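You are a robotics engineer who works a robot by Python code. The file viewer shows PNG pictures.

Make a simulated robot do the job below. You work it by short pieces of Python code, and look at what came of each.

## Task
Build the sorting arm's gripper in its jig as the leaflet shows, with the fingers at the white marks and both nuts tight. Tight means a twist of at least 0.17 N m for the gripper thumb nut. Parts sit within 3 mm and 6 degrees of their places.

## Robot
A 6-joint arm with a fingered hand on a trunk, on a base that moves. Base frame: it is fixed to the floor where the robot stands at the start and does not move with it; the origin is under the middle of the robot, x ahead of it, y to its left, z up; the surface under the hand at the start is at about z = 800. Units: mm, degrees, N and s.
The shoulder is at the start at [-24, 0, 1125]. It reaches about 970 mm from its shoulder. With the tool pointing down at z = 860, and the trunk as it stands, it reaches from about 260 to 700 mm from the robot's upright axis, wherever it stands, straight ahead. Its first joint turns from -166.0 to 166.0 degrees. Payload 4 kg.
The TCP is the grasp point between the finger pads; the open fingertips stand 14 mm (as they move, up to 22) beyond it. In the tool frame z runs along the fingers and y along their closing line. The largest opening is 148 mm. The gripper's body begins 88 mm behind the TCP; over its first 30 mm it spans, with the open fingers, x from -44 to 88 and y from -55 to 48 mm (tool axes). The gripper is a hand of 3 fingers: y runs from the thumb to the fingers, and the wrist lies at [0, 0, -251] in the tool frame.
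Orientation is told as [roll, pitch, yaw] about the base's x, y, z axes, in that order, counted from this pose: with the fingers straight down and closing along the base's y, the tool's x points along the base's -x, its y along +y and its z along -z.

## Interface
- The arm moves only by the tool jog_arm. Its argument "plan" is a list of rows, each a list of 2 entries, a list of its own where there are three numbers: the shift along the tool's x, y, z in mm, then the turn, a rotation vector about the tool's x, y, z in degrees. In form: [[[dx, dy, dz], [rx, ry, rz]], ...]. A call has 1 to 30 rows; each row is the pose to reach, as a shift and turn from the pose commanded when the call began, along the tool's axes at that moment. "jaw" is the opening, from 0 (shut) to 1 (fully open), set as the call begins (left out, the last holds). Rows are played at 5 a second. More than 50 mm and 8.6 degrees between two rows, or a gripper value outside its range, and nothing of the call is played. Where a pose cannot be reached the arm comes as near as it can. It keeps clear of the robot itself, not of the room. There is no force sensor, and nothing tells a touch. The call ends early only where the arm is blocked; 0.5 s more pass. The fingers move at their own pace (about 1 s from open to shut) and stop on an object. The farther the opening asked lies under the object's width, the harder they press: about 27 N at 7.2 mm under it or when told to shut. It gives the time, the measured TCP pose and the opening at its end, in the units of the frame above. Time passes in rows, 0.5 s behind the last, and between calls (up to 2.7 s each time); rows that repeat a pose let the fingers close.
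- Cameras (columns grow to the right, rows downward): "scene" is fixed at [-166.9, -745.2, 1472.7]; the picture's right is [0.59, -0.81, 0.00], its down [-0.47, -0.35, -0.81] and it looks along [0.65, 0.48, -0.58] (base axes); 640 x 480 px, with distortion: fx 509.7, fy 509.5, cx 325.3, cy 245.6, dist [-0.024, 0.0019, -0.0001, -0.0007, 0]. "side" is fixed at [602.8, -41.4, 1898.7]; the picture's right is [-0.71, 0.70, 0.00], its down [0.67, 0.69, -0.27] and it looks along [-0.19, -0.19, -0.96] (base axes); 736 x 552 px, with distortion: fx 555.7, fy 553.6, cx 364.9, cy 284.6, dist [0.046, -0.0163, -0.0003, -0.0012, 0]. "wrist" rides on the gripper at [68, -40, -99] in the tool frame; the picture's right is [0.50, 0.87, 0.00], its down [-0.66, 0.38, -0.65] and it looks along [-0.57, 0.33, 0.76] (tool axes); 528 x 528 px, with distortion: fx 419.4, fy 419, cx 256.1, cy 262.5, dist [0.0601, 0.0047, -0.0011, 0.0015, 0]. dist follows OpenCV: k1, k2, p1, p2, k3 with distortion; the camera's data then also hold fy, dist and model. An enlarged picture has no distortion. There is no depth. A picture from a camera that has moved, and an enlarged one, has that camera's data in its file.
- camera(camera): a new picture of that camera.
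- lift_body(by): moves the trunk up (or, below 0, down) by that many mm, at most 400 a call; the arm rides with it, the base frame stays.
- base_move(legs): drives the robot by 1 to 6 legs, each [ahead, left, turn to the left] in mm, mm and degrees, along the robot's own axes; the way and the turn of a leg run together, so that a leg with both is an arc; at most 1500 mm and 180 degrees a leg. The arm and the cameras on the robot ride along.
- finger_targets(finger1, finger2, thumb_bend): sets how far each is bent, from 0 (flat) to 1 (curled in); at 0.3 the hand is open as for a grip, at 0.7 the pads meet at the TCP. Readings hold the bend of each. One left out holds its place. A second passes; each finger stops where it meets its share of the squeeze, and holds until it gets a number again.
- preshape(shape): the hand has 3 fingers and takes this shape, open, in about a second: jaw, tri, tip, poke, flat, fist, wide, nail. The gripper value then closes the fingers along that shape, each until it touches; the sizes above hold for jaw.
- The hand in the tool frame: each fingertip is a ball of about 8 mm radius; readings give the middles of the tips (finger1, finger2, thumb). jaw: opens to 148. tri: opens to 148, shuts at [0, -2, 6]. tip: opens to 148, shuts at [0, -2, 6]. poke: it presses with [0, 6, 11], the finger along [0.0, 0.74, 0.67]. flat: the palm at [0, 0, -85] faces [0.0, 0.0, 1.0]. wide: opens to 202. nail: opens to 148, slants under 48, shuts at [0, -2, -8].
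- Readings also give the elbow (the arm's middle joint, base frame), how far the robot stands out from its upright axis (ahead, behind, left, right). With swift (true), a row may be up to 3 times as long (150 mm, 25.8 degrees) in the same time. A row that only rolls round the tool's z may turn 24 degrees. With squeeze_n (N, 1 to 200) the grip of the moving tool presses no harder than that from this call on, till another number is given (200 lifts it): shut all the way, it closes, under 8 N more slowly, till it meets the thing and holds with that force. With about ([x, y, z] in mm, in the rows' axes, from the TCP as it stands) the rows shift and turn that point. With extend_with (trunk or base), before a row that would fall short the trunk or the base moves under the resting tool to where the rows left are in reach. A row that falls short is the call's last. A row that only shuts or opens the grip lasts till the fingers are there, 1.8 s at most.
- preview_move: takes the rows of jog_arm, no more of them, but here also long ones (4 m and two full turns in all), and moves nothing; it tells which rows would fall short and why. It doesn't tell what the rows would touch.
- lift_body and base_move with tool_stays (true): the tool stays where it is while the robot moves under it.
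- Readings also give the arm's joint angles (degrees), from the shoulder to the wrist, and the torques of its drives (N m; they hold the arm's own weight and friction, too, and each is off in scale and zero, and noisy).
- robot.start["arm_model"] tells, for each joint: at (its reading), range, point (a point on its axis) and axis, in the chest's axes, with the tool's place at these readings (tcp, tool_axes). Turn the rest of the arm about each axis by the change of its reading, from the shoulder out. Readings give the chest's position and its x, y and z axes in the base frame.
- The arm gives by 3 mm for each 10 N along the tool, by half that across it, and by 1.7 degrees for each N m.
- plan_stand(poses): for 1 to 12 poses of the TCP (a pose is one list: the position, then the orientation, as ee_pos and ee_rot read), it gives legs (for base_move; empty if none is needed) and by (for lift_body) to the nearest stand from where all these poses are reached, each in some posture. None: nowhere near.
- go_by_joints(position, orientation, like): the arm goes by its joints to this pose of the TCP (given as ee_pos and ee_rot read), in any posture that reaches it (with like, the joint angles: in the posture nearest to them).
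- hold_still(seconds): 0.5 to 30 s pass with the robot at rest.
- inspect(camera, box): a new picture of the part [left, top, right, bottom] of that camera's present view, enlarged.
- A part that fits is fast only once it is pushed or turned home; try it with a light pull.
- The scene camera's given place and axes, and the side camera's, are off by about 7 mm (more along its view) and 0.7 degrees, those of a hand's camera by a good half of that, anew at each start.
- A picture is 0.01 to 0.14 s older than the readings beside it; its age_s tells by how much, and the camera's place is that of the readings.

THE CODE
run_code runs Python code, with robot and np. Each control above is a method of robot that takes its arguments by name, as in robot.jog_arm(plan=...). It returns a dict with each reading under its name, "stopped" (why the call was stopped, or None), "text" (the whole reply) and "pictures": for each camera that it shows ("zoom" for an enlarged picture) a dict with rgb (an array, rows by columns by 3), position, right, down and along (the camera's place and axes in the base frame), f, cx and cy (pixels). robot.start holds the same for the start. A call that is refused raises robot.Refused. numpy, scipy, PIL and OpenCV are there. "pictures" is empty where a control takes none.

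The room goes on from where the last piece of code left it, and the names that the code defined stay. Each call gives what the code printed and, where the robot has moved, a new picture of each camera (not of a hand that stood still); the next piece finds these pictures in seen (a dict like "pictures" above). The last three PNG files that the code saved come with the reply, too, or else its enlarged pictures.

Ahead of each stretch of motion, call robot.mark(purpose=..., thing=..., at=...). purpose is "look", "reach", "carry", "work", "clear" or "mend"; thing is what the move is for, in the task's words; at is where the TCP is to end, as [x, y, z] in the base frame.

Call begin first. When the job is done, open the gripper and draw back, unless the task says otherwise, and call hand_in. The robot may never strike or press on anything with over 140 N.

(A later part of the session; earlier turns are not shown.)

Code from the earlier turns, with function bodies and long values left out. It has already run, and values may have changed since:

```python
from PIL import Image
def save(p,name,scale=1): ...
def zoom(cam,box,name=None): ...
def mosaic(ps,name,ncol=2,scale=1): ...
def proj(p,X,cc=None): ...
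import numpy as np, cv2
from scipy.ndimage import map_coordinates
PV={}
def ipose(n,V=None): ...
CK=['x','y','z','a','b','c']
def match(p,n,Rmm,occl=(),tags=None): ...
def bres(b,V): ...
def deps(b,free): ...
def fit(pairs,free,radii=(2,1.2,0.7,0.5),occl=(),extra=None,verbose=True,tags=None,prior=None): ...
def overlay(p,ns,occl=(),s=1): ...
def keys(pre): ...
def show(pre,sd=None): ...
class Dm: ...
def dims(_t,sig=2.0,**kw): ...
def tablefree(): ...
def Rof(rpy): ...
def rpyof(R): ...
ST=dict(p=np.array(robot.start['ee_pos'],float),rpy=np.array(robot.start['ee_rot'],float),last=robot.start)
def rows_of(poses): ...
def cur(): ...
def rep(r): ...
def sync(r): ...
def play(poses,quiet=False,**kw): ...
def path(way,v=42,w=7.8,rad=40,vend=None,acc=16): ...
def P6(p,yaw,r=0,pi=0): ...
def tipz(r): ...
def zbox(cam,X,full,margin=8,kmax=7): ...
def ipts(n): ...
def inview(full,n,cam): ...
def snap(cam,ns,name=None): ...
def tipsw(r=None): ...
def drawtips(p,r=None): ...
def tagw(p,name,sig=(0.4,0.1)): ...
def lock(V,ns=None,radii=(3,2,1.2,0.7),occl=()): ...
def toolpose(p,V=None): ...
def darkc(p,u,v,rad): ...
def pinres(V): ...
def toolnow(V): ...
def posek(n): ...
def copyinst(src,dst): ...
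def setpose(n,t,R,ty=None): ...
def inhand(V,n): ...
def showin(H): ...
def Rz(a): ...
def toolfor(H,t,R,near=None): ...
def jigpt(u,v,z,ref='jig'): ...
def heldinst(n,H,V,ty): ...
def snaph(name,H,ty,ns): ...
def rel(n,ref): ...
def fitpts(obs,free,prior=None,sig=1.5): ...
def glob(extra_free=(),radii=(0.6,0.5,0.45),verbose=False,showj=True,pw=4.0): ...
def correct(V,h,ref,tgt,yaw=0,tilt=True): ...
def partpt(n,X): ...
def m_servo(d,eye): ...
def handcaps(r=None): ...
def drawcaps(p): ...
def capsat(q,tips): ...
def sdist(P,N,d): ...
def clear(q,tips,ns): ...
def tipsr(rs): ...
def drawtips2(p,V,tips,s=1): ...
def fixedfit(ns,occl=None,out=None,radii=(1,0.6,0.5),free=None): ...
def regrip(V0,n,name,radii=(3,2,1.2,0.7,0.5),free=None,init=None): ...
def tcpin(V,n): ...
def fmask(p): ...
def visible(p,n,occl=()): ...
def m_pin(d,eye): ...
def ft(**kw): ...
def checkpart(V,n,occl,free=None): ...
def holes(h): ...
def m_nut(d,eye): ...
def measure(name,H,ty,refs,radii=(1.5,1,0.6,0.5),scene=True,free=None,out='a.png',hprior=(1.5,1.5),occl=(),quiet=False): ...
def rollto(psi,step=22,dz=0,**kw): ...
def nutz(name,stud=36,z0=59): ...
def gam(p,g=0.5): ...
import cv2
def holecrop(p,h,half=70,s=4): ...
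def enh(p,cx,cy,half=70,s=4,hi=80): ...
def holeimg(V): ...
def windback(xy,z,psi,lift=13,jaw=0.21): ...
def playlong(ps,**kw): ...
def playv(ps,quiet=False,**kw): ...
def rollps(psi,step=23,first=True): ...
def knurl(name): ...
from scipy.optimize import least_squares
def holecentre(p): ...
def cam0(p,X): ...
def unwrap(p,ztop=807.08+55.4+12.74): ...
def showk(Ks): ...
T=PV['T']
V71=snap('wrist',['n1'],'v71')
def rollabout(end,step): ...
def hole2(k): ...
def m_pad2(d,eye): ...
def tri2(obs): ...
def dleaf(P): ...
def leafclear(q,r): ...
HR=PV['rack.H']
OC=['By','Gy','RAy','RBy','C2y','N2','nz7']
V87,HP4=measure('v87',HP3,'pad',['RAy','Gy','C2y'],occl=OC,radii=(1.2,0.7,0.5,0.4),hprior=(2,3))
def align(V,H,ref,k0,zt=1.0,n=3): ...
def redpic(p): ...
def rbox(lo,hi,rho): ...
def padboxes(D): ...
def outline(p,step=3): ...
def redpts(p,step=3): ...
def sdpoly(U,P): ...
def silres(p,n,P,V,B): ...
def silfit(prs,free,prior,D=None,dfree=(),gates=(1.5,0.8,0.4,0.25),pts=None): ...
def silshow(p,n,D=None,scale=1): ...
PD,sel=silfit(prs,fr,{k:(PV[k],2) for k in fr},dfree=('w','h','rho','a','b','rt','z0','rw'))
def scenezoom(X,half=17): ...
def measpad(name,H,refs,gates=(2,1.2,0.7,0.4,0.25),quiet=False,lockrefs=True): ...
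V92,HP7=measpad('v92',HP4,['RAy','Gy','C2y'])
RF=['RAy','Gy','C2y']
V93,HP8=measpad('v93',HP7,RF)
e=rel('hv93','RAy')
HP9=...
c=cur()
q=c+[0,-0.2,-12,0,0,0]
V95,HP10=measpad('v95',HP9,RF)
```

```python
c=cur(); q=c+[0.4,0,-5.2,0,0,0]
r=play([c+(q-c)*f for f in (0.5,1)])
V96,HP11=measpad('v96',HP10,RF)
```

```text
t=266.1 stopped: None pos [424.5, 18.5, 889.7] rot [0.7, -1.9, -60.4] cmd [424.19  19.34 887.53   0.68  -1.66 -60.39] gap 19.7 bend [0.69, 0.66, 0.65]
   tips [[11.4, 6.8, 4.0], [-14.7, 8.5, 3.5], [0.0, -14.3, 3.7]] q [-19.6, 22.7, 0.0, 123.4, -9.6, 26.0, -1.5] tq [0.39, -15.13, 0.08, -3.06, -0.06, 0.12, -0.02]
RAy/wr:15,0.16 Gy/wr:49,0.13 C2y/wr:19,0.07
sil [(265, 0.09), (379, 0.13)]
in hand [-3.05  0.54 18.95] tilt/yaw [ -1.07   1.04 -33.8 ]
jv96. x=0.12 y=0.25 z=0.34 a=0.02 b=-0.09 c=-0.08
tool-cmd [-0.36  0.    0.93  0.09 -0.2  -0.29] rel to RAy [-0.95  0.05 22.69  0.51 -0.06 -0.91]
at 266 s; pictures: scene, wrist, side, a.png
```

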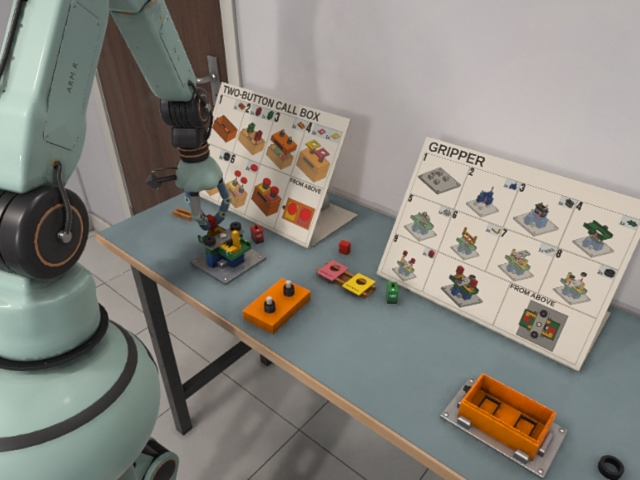

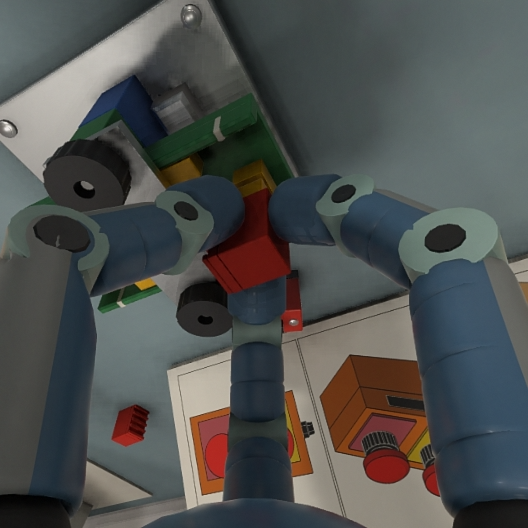

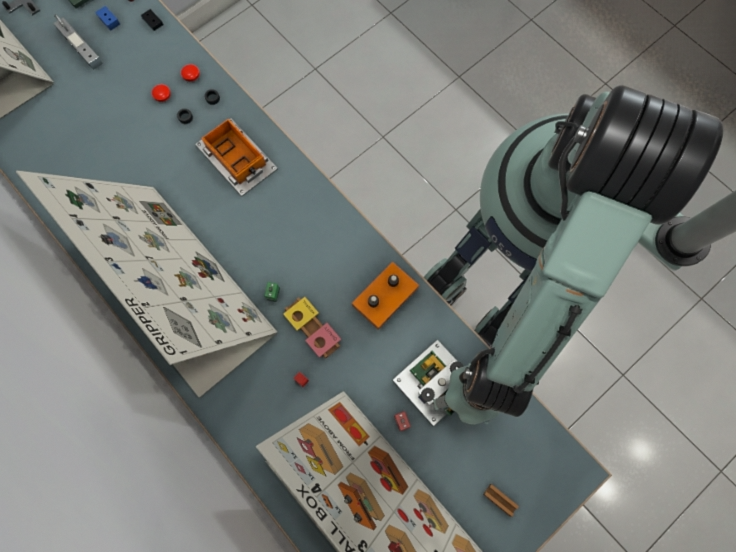

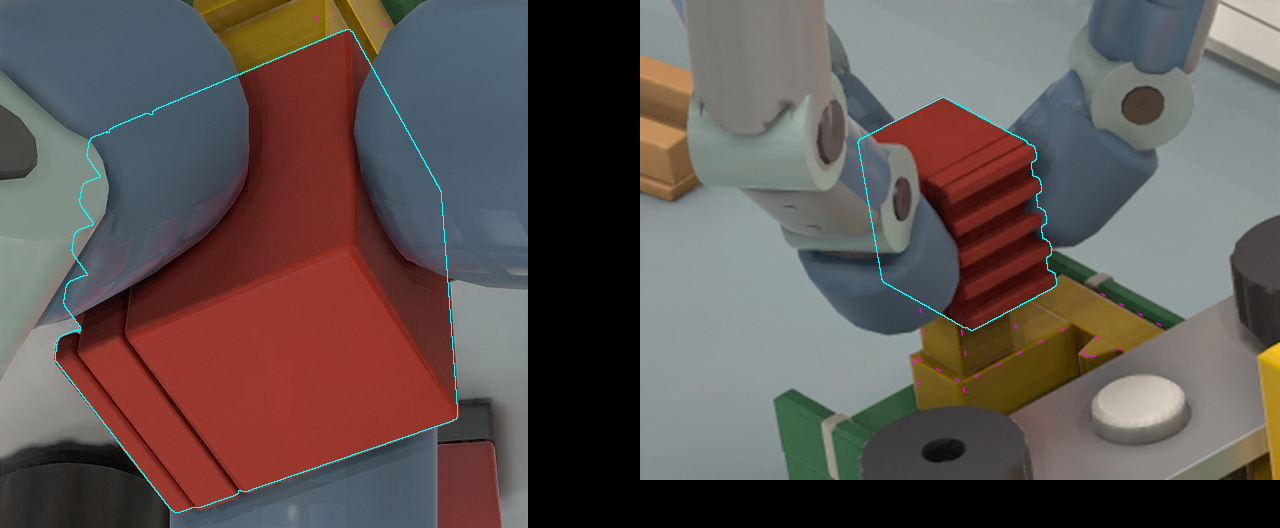

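```python
c=cur(); q=c+[0,-0.6,-3.0,0,0,0]
robot.mark(purpose='work',thing='first red pad',at=[float(x) for x in q[:3]])
r=play([c+(q-c)*f for f in (0.5,1)])
V97,HP12=measpad('v97',HP11,RF)
def assycheck():
    for a in ('Gy','RAy','RBy'): copyinst(a,a+'2')
    C=snap('scene',['Gy']); C['Gy']['occl']=['Gy2','RAy2','RBy2','C2y','N2','nz7']
    fit([(C['Gy'],'Gy2')],['Gy2:'+k for k in ('x','y','z','yaw','rx','ry')],radii=(1.5,1,0.6,0.5),prior={k:(PV[k],1.0) for k in posek('Gy2')}); print('G moved',rel('Gy2','Gy'))
assycheck()
```

```text
t=266.9 stopped: None pos [424.4, 18.4, 886.7] rot [0.8, -1.9, -60.5] cmd [424.19  18.74 884.53   0.68  -1.66 -60.39] gap 19.2 bend [0.68, 0.66, 0.65]
   tips [[11.4, 6.8, 4.0], [-14.7, 8.5, 3.5], [0.0, -14.3, 3.7]] q [-19.5, 22.9, 0.0, 123.5, -9.8, 25.7, -1.4] tq [0.51, -12.39, 0.07, -2.26, -0.1, 0.36, 0.01]
RAy/wr:20,0.29 Gy/wr:47,0.11 C2y/wr:19,0.07
sil [(269, 0.07), (377, 0.1)]
in hand [-2.78  0.64 17.54] tilt/yaw [ -1.61   0.84 -33.61]
jv97. x=-1.11 y=0.41 z=-0.36 a=0.05 b=-0.02 c=-0.08
tool-cmd [-0.61 -0.33  2.56  0.25 -0.22 -0.24] rel to RAy [-0.34 -0.2  22.73  0.1  -0.19 -0.67]
Gy2/sc:86,0.09
G moved [-0.24  0.19 -0.22 -0.03 -0.3   0.12]
at 267 s; pictures: scene, wrist, side, a.png
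```

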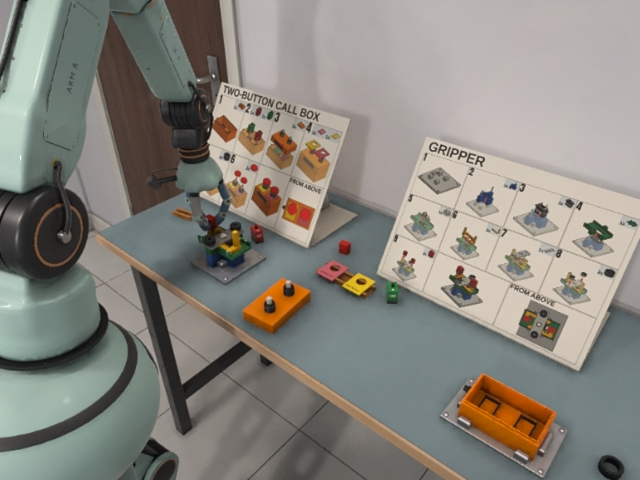

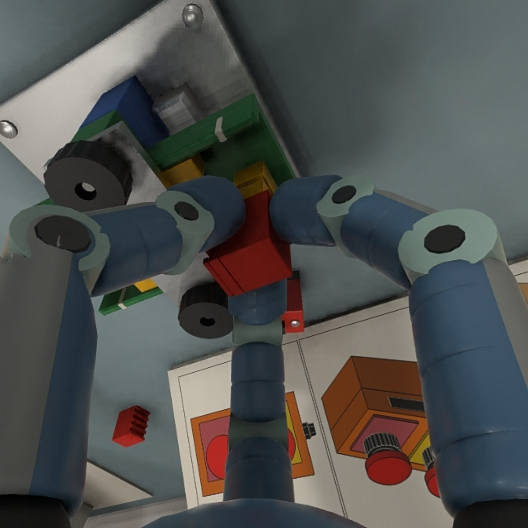

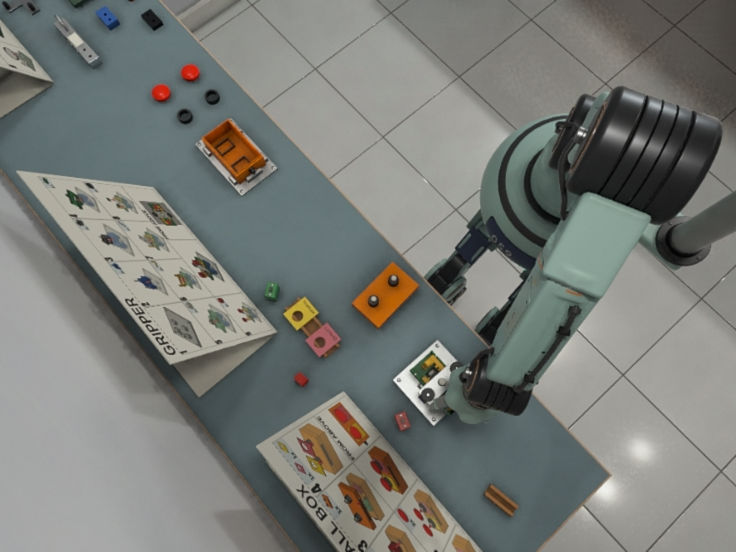

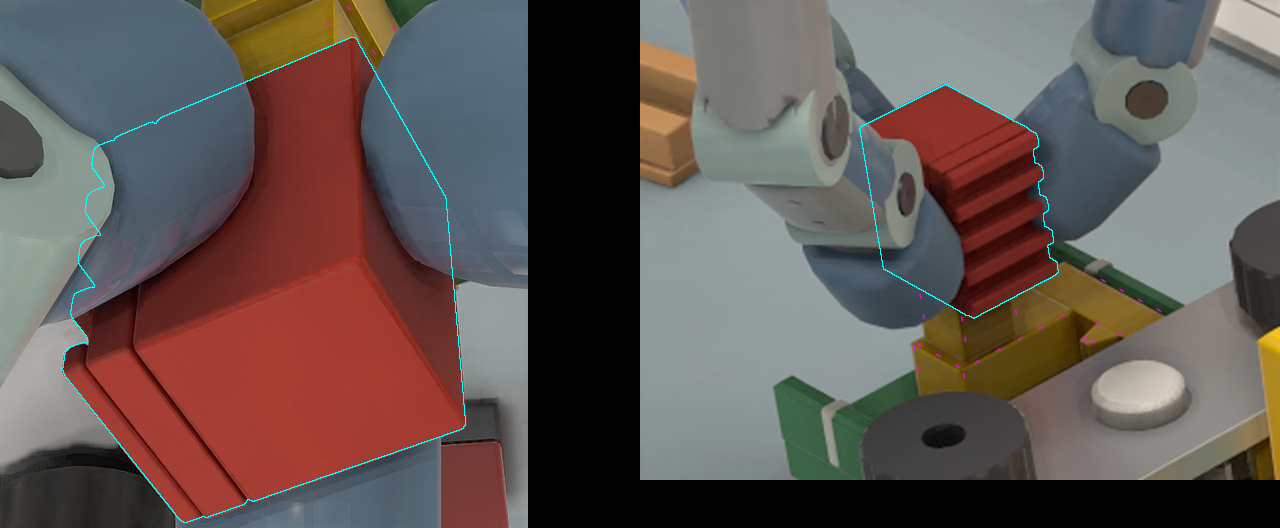

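```python
la=zoom('scene',[436,258,488,312]); lb=zoom('scene',[384,243,436,287]); lc=zoom('scene',[400,200,452,244])
ld=zoom('side',[185,240,235,290])
fw=V71['full']['rgb'][300:520,60:280][::-1,::-1]; fw=np.array(Image.fromarray(fw).resize((550,550),Image.LANCZOS))
mosaic([la,lb,lc,ld,fw],'a.png',ncol=3)
```

```text
at 267 s; pictures: none, as the robot has not moved
```

```python
import os; print(os.path.abspath('a.png'),os.path.getsize('a.png'))
mosaic([la,lb],'b.png'); mosaic([ld,fw],'c.png')
```

```text
/workdir/runs/start0/a.png 1864008
at 267 s; pictures: b.png, c.png
```

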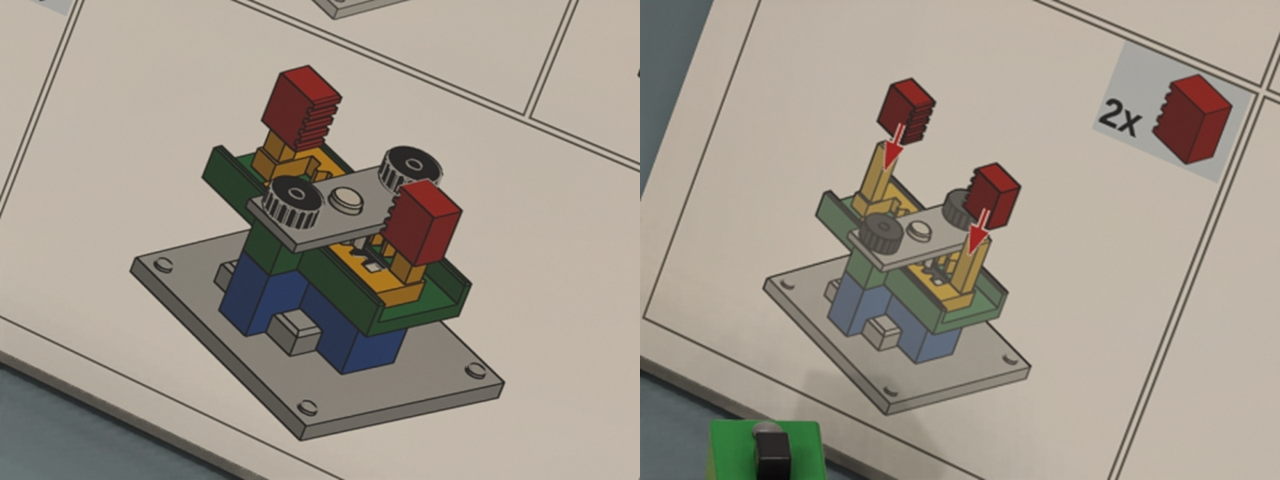

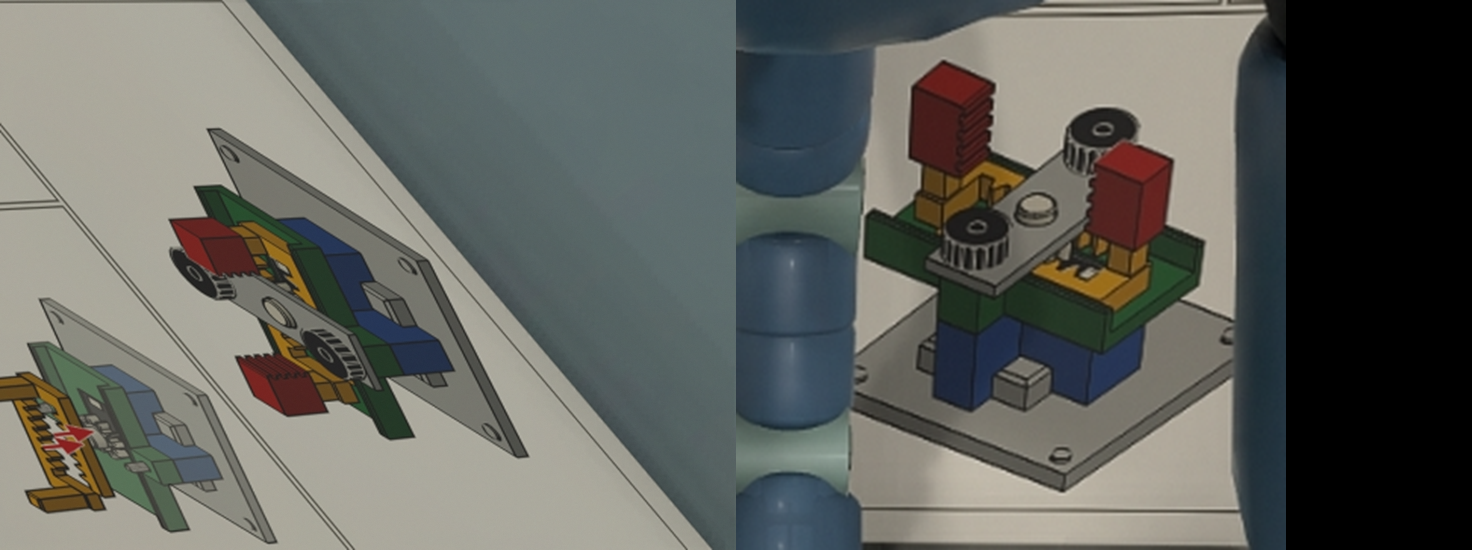

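```python
pts=[((65.29,-59.28,0),(302,424)),((-49.31,-59.28,0),(135,255)),((65.29,59.28,0),(504,381)),
((-55,-28.05,49.6),(215,148)),((-55,-28.05,33.07),(202,176)),((55,-28.05,33.07),(367,336)),((55,28.05,33.07),(461,316)),((55,28.05,49.6),(471,284)),
((41.81,-15.93,0),(343,374)),((41.81,15.93,0),(394,363)),((8.91,-44.92,0),(245,336)),((-8.91,-44.92,0),(219,310)),
((16,-45,55.4),(296,243)),((-16,-45,55.4),(249,198)),((0,-36,68.1),(296,194)),((0,36,68.1),(413,164))]
padp=[((49.9,-8.5,26),(435,217)),((49.9,-8.5,0),(422,265)),((49.9,8.5,26),(462,211)),((49.9,8.5,0),(448,259)),((-49.9,-8.5,26),(279,74)),((-49.9,-8.5,0),(262,119)),((-49.9,8.5,26),(308,66))]
def PJ(m,X):
    X=np.c_[np.array(X,float)/50,np.ones(len(X))]; M=np.r_[m[:11],1].reshape(3,4); u=X@M.T; return u[:,:2]/u[:,2:]*100
def f(x):
    r=(PJ(x,[p for p,_ in pts])-[u for _,u in pts]).ravel()
    r2=(PJ(x,[np.array(p)+[0,0,x[11]] for p,_ in padp])-[u for _,u in padp]).ravel(); return np.r_[r,r2]
s=least_squares(f,[.7,.8,.3,3,.7,-.2,-.9,3,0,0,0,62],loss='soft_l1'); x=s.x; print('pad bottom z',x[11],'res',np.round(s.fun,1))
# refine on the drawn lines
g=cv2.GaussianBlur(la['rgb'].astype(np.float32).max(2),(0,0),1.0); dark=g-cv2.GaussianBlur(g,(0,0),3.0)
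segs=[((65.29,-59.28,0),(-49.31,-59.28,0)),((65.29,-59.28,0),(65.29,59.28,0)),((-55,-28.05,33.07),(-20,-28.05,33.07)),((15,-28.05,33.07),(55,-28.05,33.07)),((55,-28.05,33.07),(55,28.05,33.07)),((55,28.05,33.07),(55,28.05,49.6)),((-55,-28.05,33.07),(-55,-28.05,49.6)),((41.81,-15.93,0),(41.81,15.93,0)),((41.81,-15.93,0),(41.81,-15.93,15)),((8.91,-44.92,0),(-8.91,-44.92,0)),((8.91,-44.92,0),(8.91,-44.92,45)),((16,-45,55.4),(-16,-45,55.4)),((16,-45,55.4),(16,10,55.4)),((-16,-15,55.4),(-16,20,55.4)),((47.4,-7,49.6),(47.4,7,49.6))]
ps2=[((49.9,-8.5,26),(49.9,8.5,26)),((49.9,-8.5,0),(49.9,8.5,0)),((49.9,-8.5,0),(30,-8.5,0)),((49.9,-8.5,26),(30,-8.5,26)),((49.9,8.5,26),(30,8.5,26)),((49.9,-8.5,0),(49.9,-8.5,26)),((-49.9,-8.5,26),(-49.9,8.5,26)),((-49.9,-8.5,0),(-30,-8.5,0)),((-49.9,-8.5,26),(-30,-8.5,26)),((-49.9,8.5,26),(-30,8.5,26)),((-49.9,-8.5,0),(-49.9,-8.5,26))]
tt=np.linspace(.15,.85,8)[:,None]
def samp(x): return [np.array(a)*(1-tt)+np.array(b)*tt for a,b in segs]+[np.array(a)*(1-tt)+np.array(b)*tt+[0,0,x[11]] for a,b in ps2]
for it in range(3):
    tg=[]
    for X in samp(x):
        U=PJ(x,X); d=U[-1]-U[0]; n=np.array([-d[1],d[0]])/np.linalg.norm(d); o=np.arange(-3,3.01,.1)
        pr=[map_coordinates(dark,[(U+n*k)[:,1],(U+n*k)[:,0]],order=1).mean() for k in o]; tg.append((U+n*o[np.argmin(pr)],n))
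    s=least_squares(lambda x: np.concatenate([(PJ(x,X)-U)@n for X,(U,n) in zip(samp(x),tg)]+[0.15*f(x)]),x,loss='soft_l1',f_scale=0.5); x=s.x; print('pad bottom z',x[11],s.fun.std())
print('mine',rel('hv97','jig')[2], rel('hv97','Gy')[2]+33.07)
im=np.array(Image.fromarray(la['rgb']).resize((1280,960),Image.LANCZOS))
for X in samp(x):
    for u in PJ(x,X): cv2.circle(im,(int(round(u[0]*2+.5)),int(round(u[1]*2+.5))),1,(0,255,255),-1)
save(im[80:920,220:1060],'a.png')
```

```text
pad bottom z 63.29789863478499 res [ 5.2  0.9  1.3  1.   0.1  0.5 -1.7 -1.9 -0.9  0.1  0.4  0.6 -0.6 -0.6  2.   0.4 -1.1 -0.3  0.3 -1.1 -0.1 -0.7 -0.7 -0.9  0.7  1.1 -0.5 -0.3  0.4  0.   0.7
  1.6 -0.8 -0.2 -7.5  0.2  0.5 -1.  -5.3 -0.3  2.1 -0.8 -0.1  1.6  0.3  0.3]
pad bottom z 62.94080815451932 0.5431192411967966
pad bottom z 62.98232609449398 0.49996083535704877
pad bottom z 62.97735263838237 0.4867689245985757
mine 62.7915989201241 62.94129971165086
at 267 s; pictures: a.png
```

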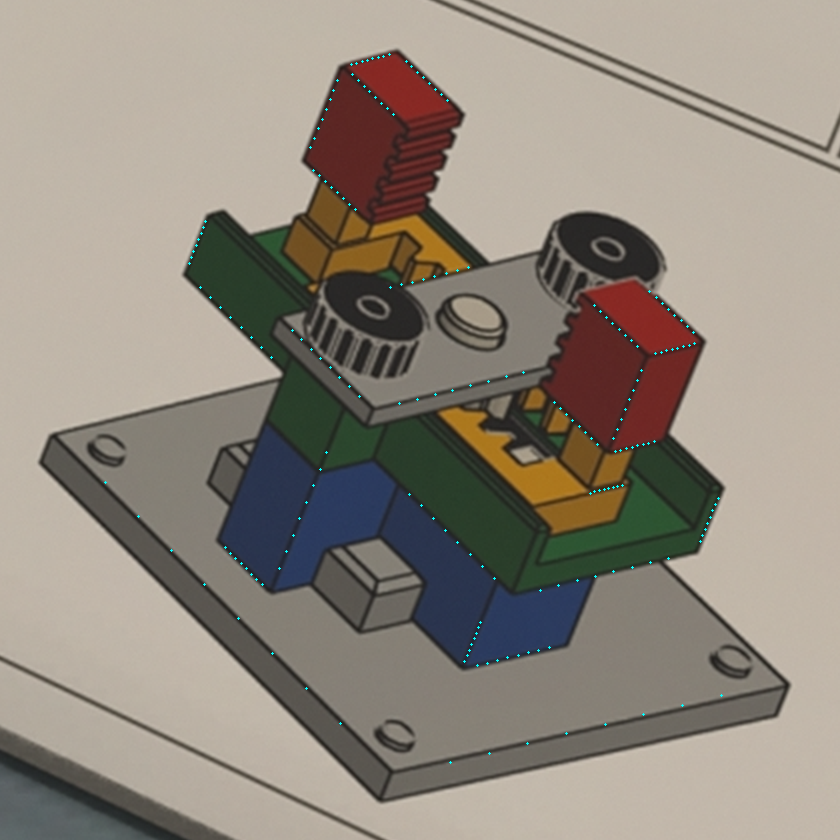

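```python
c=cur(); q=c+[0,0,-3.0,0,0,0]
r=play([c+(q-c)*f for f in (0.1,0.5,1)],jaw=0,squeeze_n=17)
V98,HP13=measpad('v98',HP12,['Gy','C2y']); print('pad in RAy',rel('hv98','RAy'),'in G',rel('hv98','Gy'))
assycheck()
```

```text
t=267.9 stopped: None pos [423.7, 19.6, 886.3] rot [0.9, -2.1, -60.5] cmd [424.19  18.74 881.53   0.68  -1.66 -60.39] gap 19.1 bend [0.7, 0.66, 0.66]
   tips [[8.5, 6.1, 3.2], [-14.7, 8.5, 3.5], [-0.4, -12.4, 4.5]] q [-19.6, 23.1, 0.0, 123.4, -10.2, 25.5, -1.0] tq [2.03, -10.58, 0.32, -1.54, -0.13, 0.19, -0.01]
Gy/wr:45,0.23 C2y/wr:19,0.16
sil [(181, 0.11), (305, 0.11)]
in hand [-2.64  0.03 15.28] tilt/yaw [ -1.35   0.19 -34.64]
jv98. x=0.64 y=0.09 z=-1.45 a=-0.05 b=-0.09 c=-0.08
tool-cmd [-0.11 -0.98  3.48  0.27 -0.5  -0.1 ] rel to Gy [-40.94  -0.14  30.05   0.75  -1.06  -1.53]
pad in RAy [ 0.51 -0.27 22.9   0.56 -1.04 -1.57] in G [-40.94  -0.14  30.05   0.75  -1.06  -1.53]
Gy2/sc:87,0.09
G moved [-0.21  0.26 -0.23 -0.04 -0.24  0.09]
at 268 s; pictures: scene, wrist, side, a.png
```

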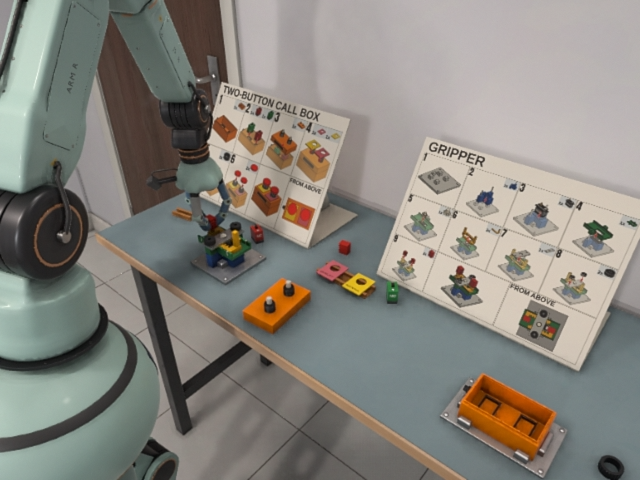

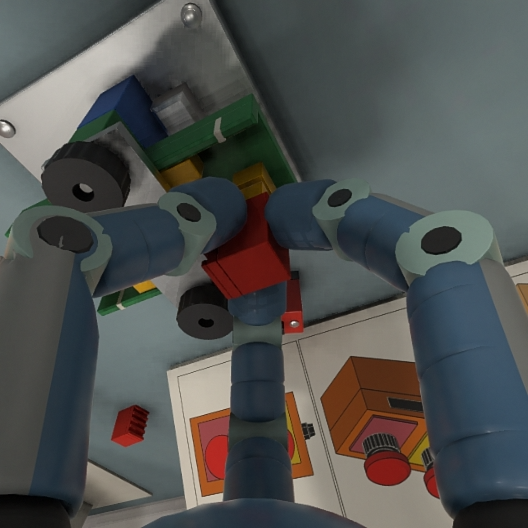

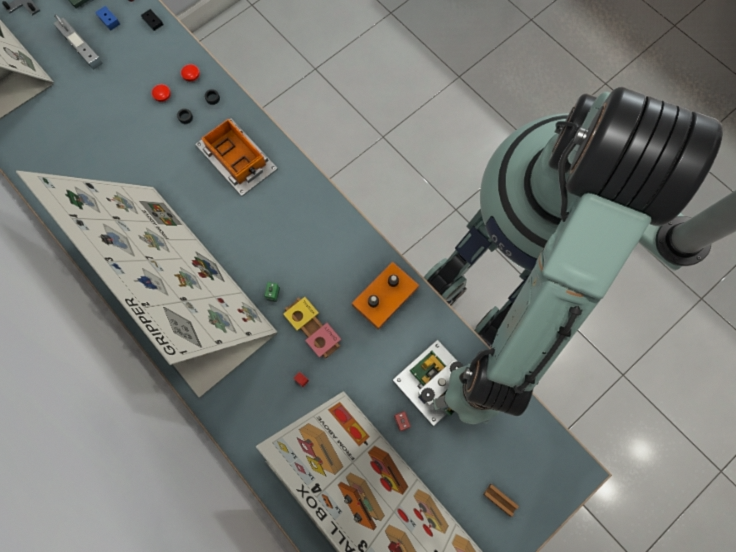

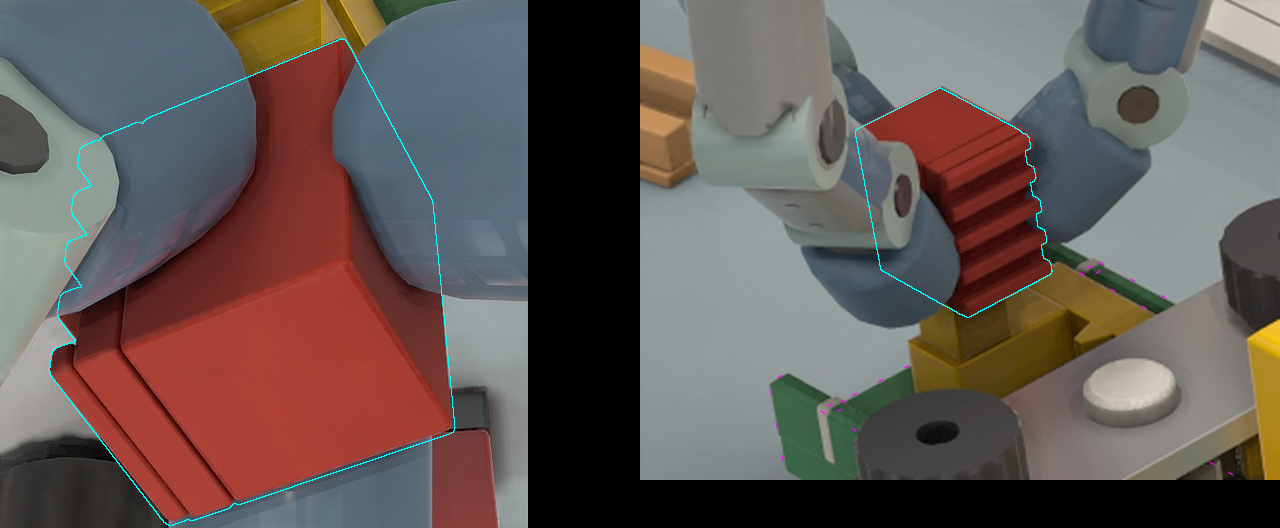

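```python
c=cur(); psi=-107.; gp=partpt('p2',(-1.5,0,21.3)); look=P6([gp[0]-0.3,gp[1]+0.5,T+52],psi)
robot.mark(purpose='clear',thing='first red pad',at=[float(c[0]),float(c[1]),918.])
c1=c+[0,0,3.5,0,0,0]
way=[c1,c+[0,0,36,0,0,0],P6([446,-16,930],-68),P6([520,-180,915],-92),P6([590,-220,880],-104),look]
ps=[c.copy(),c1]+list(path(way,rad=20,v=40)); print(len(ps)); print(np.array(ps)[:7])
print([leafclear(x,26) for x in ps[7:]]); print(leafclear(P6(gp,psi),26))
print([round(clear(x,tipsr(26),['N2','nz7','RBy']).min(),1) for x in ps[:9]])
robot.mark(purpose='reach',thing='second red pad',at=[float(x) for x in gp])
print(robot.preview_move(plan=rows_of(ps))['text'])
lc_=np.array([leafclear(x,26) for x in ps]); assert lc_.min()>8
r=play(ps,jaw=0.245)
V99=snap('wrist',['p2'],'v99'); copyinst('p2','p2w')
fr=['p2w:x','p2w:y','p2w:yaw']; silfit([(V99['p2'],'p2w')],fr,{k:(PV[k],3) for k in fr},gates=(3,2,1.2,0.7,0.4,0.25)); print(rel('p2w','p2')); tcpin(V99,'p2w')
copyinst('hv98','PA'); pa=scenezoom(partpt('PA',(2,0,8))); silfit([(pa,'PA')],['PA:x','PA:y','PA:z','PA:yaw'],{k:(PV[k],1) for k in posek('PA')}); print('pad A in G',rel('PA','Gy'))
mosaic([silshow(V99['p2'],'p2w'),silshow(pa,'PA')],'a.png')
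```

```text
14
[[424.19  18.74 881.53   0.68  -1.66 -60.39]
 [424.19  18.74 885.03   0.68  -1.66 -60.39]
 [424.19  18.74 896.26   0.68  -1.66 -60.39]
 [430.81   8.2  920.69   0.48  -1.15 -62.7 ]
 [448.72 -22.69 928.62   0.03  -0.08 -68.86]
 [464.07 -56.05 926.34   0.     0.   -73.86]
 [479.16 -89.49 923.28   0.     0.   -78.75]]
[(np.float64(88.7), np.float64(186.1)), (np.float64(78.7), np.float64(165.6)), (np.float64(53.6), np.float64(137.7)), (np.float64(26.2), np.float64(99.2)), (np.float64(16.8), np.float64(60.0)), (np.float64(27.0), np.float64(36.5)), (np.float64(30.3), np.float64(28.3))]
(np.float64(36.2), np.float64(12.7))
[np.float64(6.6), np.float64(8.1), np.float64(13.6), np.float64(31.6), np.float64(33.9), np.float64(21.8), np.float64(33.8), np.float64(61.2), np.float64(92.6)]
every row is in reach
fingertips at the last pose, as now bent (base frame): [[612.0, -215.0, 849.0], [607.0, -239.0, 848.0], [591.0, -218.0, 848.0]]
t=271.8 stopped: None pos [602.5, -221.6, 852.3] rot [-0.1, 0.3, -107.0] cmd [ 603.86 -221.43  850.98    0.      0.   -107.  ] gap 36.3 bend [0.6, 0.6, 0.6]
   tips [[21.3, 13.4, 6.5], [-22.3, 13.4, 5.6], [0.3, -25.9, 5.7]] q [11.0, 44.4, 0.0, 84.6, 2.4, 43.7, 4.3] tq [1.38, -22.43, 0.44, -5.13, 0.1, 0.23, -0.09]
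sil [(420, 0.04)]
[ 0.47  0.08  0.    0.    0.   -0.21]
tcp in p2w [-1.56  0.08 52.19] world offset [ 0.03 -1.57 52.19] tool-cmd [ 0.1  -0.1   0.19 -0.11  0.29 -0.01]
sil [(624, 0.11)]
pad A in G [-39.52   0.1   30.4    0.75  -1.06  -1.21]
at 272 s; pictures: scene, wrist, side, a.png
```

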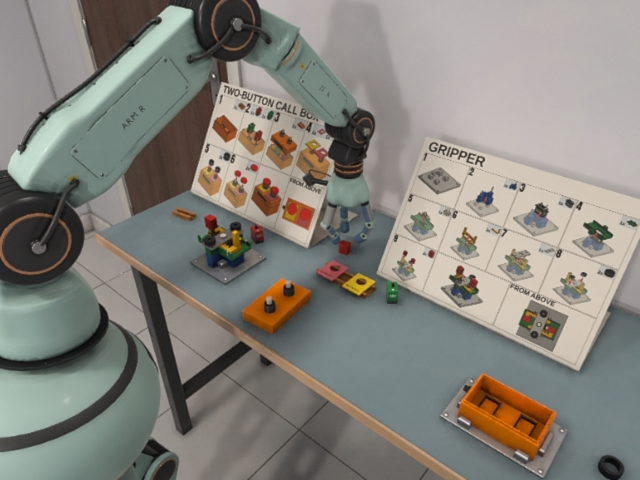

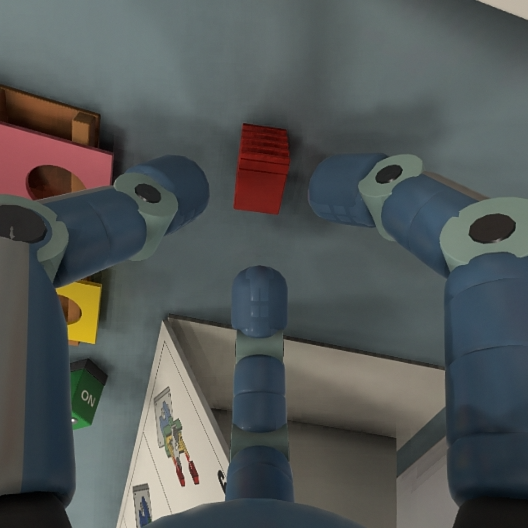

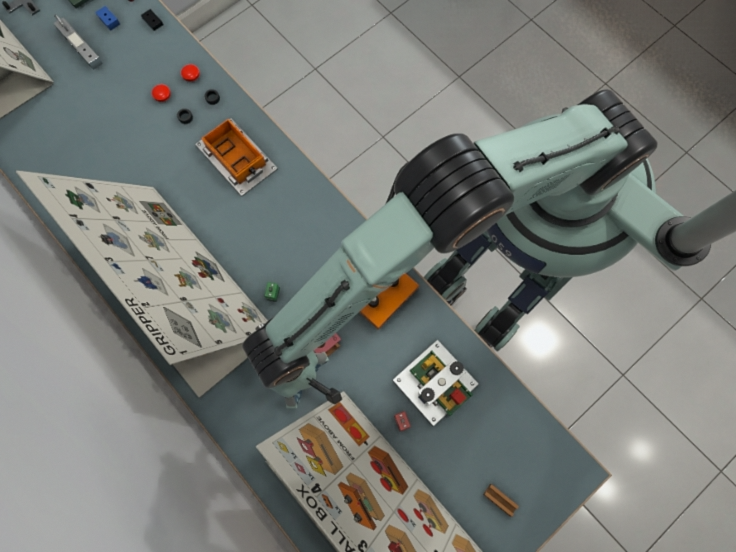

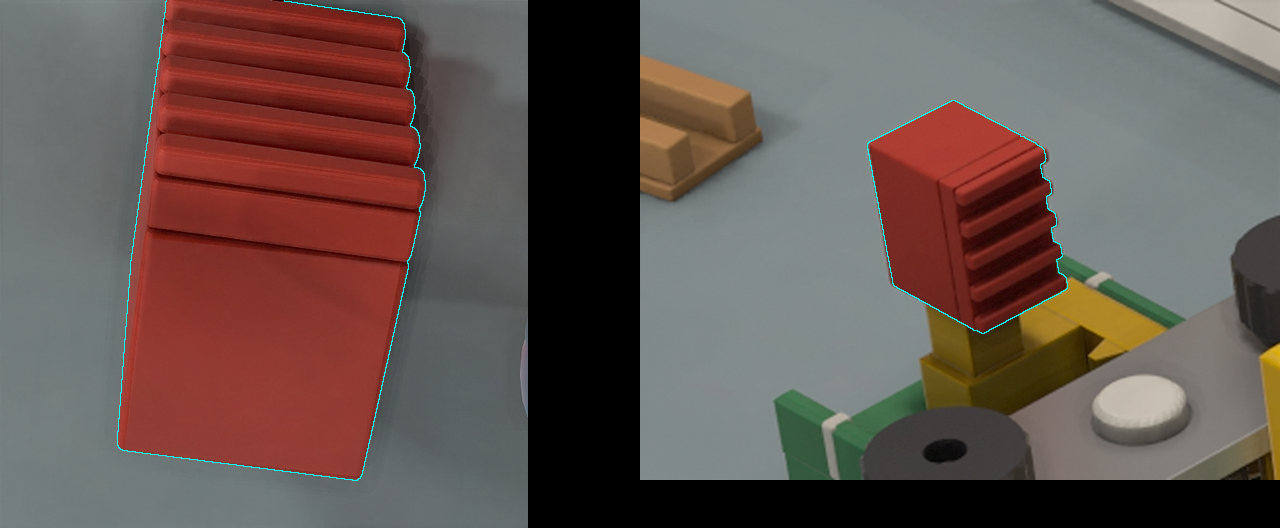

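```python
c=cur(); g=c.copy(); g[2]=T+21.0; g[1]-=0.2
r=play(list(path([c,g],v=13,acc=6)))
V100=snap('wrist',['p2w'],'v100'); copyinst('p2w','p2x'); fr=['p2x:x','p2x:y','p2x:yaw']; silfit([(V100['p2w'],'p2x')],fr,{k:(PV[k],3) for k in fr},gates=(3,2,1.2,0.7,0.4,0.25))
t_,R_=ipose('p2x'); e=R_.T@(toolnow(V100)[:3]-t_); print('tcp in pad',e)
if abs(e[0]+1.5)<1.8 and abs(e[1])<1.5:
    r=play([cur(),cur(),cur()],jaw=0,squeeze_n=8)
    H0=inhand(V100,'p2x'); H0=(H0[0]+H0[1]@np.array([1.5,0,1.0]),H0[1]@Rz(9))
    V101,HQ=measpad('v101',H0,[],gates=(3,2,1.2,0.7,0.4,0.25)); print('tips in pad',(np.array(ST['last']['fingertips'])-HQ[0])@HQ[1])
```

```text
t=272.9 stopped: None pos [604.8, -222.6, 820.2] rot [-0.1, 0.3, -106.9] cmd [ 603.86 -221.63  819.98    0.      0.   -107.  ] gap 36.3 bend [0.6, 0.6, 0.6]
   tips [[21.3, 13.4, 6.5], [-22.3, 13.4, 5.6], [0.3, -25.9, 5.7]] q [11.0, 47.8, 0.0, 83.9, 2.5, 40.9, 4.1] tq [1.89, -23.08, 0.03, -4.25, -0.01, 0.14, -0.02]
sil [(468, 0.06)]
tcp in pad [-1.52 -0.36 21.31]
t=274.6 stopped: None pos [604.7, -222.6, 820.3] rot [-0.1, 0.3, -106.9] cmd [ 603.86 -221.63  819.98    0.      0.   -107.  ] gap 15.3 bend [0.66, 0.68, 0.65]
   tips [[12.6, 9.0, 5.9], [-10.4, 5.6, 4.7], [0.4, -16.9, 5.4]] q [11.0, 47.8, 0.0, 83.9, 2.5, 40.9, 4.1] tq [1.73, -22.83, 0.49, -4.64, 0.01, 0.19, -0.04]
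sil [(301, 0.08), (302, 0.08)]
in hand [ 0.76 -2.01 20.86] tilt/yaw [   0.99    3.46 -154.96]
tips in pad [[  5.16 -14.72  15.56]
 [-14.28  -1.91  15.36]
 [  5.04  13.91  15.56]]
at 275 s; pictures: scene, wrist, side, a.png
```

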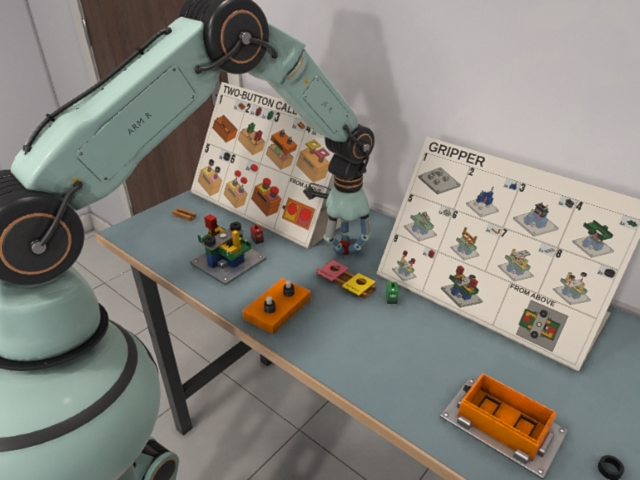

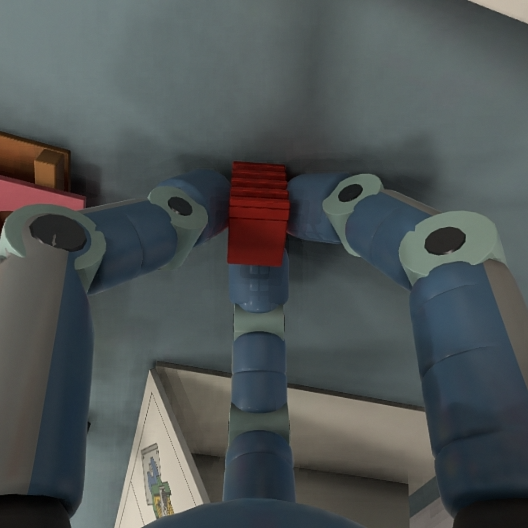

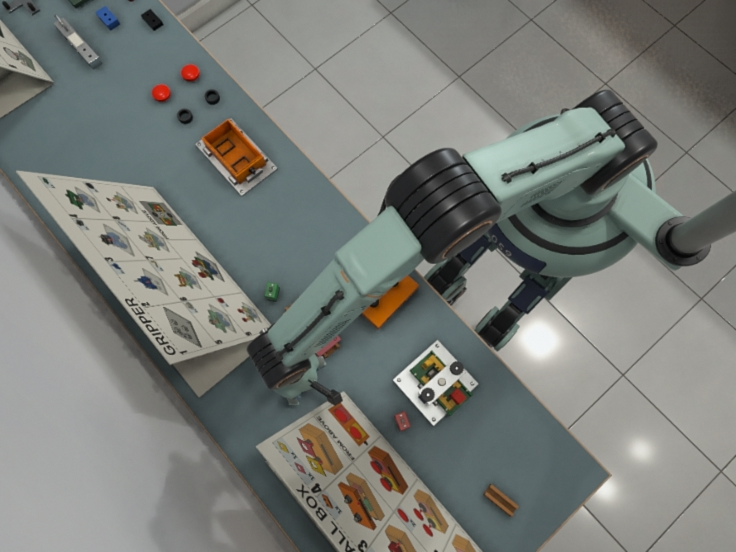

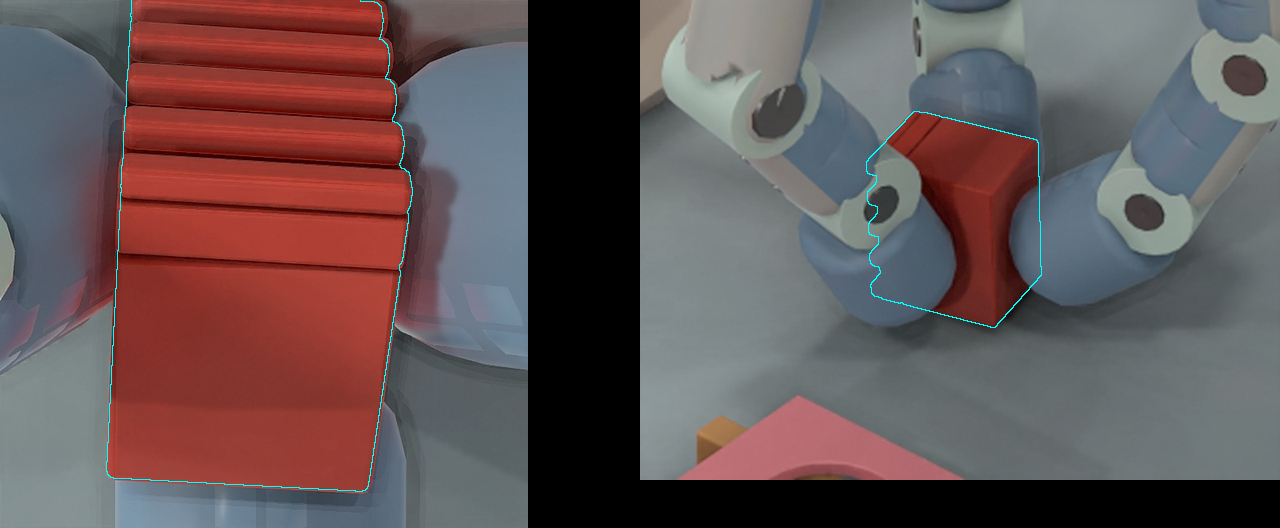

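```python
for a,b in (('Gy','Gz'),('RAy','RAz'),('RBy','RBz'),('C2y','Cz')): copyinst(a,b)
OC=['By','Gz','RAz','RBz','Cz','N2','nz7','PA']
C,S=fixedfit(['Gz','RAz','RBz','Cz'],occl=OC,radii=(2,1.5,1,0.6,0.5))
print('A in G',rel('RAz','Gz'),'B in G',rel('RBz','Gz'))
q=toolfor(HQ,partpt('RBz',(0,0,HR+4.5)),Rz(PV['RBz:yaw']),near=-120); q[:2]+=[0.4,1.2]; print(q)
robot.mark(purpose='carry',thing='second red pad',at=[float(x) for x in q[:3]])
c=cur()
def mid(p,f): return np.r_[p,c[3:]+f*(q[3:]-c[3:])]
ps=[c+[0,0,7,0,0,0],c+[-1,0,16,0,0,0]]+list(path([c+[-1,0,16,0,0,0],mid([585,-220,875],0.05),mid([510,-165,928],0.45),mid([q[0]+12,q[1]-12,930],0.92),q],rad=20,v=38)); print(len(ps)); print(np.array(ps)[-5:])
lc_=np.array([leafclear(x,16) for x in ps]); print(lc_.T); assert lc_.min()>10
print([round(clear(x,tipsr(16),['RBz','PA']).min(),1) for x in ps[-6:]])
r=play(ps)
def snaph(name,H,ty,ns):
    full=robot.camera(camera='wrist')['pictures']['wrist']; tagw(full,name); heldinst('h',H,{'full':full},ty)
    V=snap('wrist',['h']+list(ns),name)
    if ty=='pad':
        t,R=ipose('h'); u=proj(V['full'],t+np.vstack(padboxes(PD))@R.T); lo,hi=u.min(0),u.max(0); m=(lo+hi)/2; s=(hi-lo).max()/2+9
        p=tagw(zoom('wrist',[m[0]-s,m[1]-s,m[0]+s,m[1]+s]),name); p['caps']=V['full']['caps']; V['h']=p
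    return V
RF=['RBz','Gz','Cz']
V102,HQ2=measpad('v102',HQ,RF,gates=(3,2,1.2,0.7,0.4,0.25))
```

```text
Gz/sc:88,0.09 RAz/sc:30,0.06 RBz/sc:70,0.12 Cz/sc:55,0.08 Gz/si:86,0.11 RAz/si:32,0.05 RBz/si:55,0.07 Cz/si:79,0.15
Gz in jig [ 0.57  0.72 32.97 -0.15  0.01 -0.15]
RAz in jig [-40.06   1.56  39.97   0.61   0.44  -0.27]
RBz in jig [ 42.24   0.56  40.1    0.17   0.01 179.94]
Cz in jig [ 0.22  0.57 50.72 -0.09  0.27 -0.33]
A in G [-40.64   0.72   7.     0.75   0.43  -0.12] B in G [  41.66   -0.07    7.15    0.03    0.02 -179.91]
[ 422.39  -69.19  917.77   -0.57    3.55 -118.33]
12
[[ 491.86 -144.89  928.48   -0.32    2.   -113.37]
 [ 467.65 -118.06  929.12   -0.4     2.53 -115.08]
 [ 443.43  -91.23  929.57   -0.49    3.07 -116.78]
 [ 427.62  -74.42  923.11   -0.55    3.43 -117.93]
 [ 422.39  -69.19  917.77   -0.57    3.55 -118.33]]
[[ 35.4  34.   33.9  26.9  21.5  40.6  68.3  93.4 115.3 137.2 148.1 150.1]
 [ 16.3  21.7  21.9  45.8  76.9 107.2 137.2 161.5 182.4 203.3 213.5 215.3]]
[np.float64(99.7), np.float64(75.7), np.float64(46.0), np.float64(24.3), np.float64(16.2), np.float64(12.9)]
t=277.6 stopped: None pos [422.8, -70.5, 917.6] rot [-0.6, 3.5, -118.3] cmd [ 422.39  -69.19  917.77   -0.57    3.55 -118.33] gap 14.6 bend [0.66, 0.69, 0.65]
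   tips [[13.1, 8.7, 6.6], [-9.4, 4.3, 4.4], [0.4, -16.9, 5.4]] q [-4.0, 16.4, 0.0, 127.1, 5.9, 27.6, 27.0] tq [1.11, -13.96, 0.06, -4.29, 0.11, 0.31, -0.01]
RBz/wr:42,0.07 Gz/wr:34,0.14 Cz/wr:33,0.14
sil [(409, 0.07), (283, 0.08)]
in hand [ 1.35 -2.5  19.96] tilt/yaw [   0.86    5.72 -153.73]
jv102. x=-0.59 y=0.46 z=0.46 a=0.07 b=-0.02 c=0.04
tool-cmd [ 0.17 -0.82 -0.88  0.01  0.03  0.02] rel to RBz [ 1.11 -0.34 50.09 -0.39  2.26  1.2 ]
at 278 s; pictures: scene, wrist, side, a.png
```

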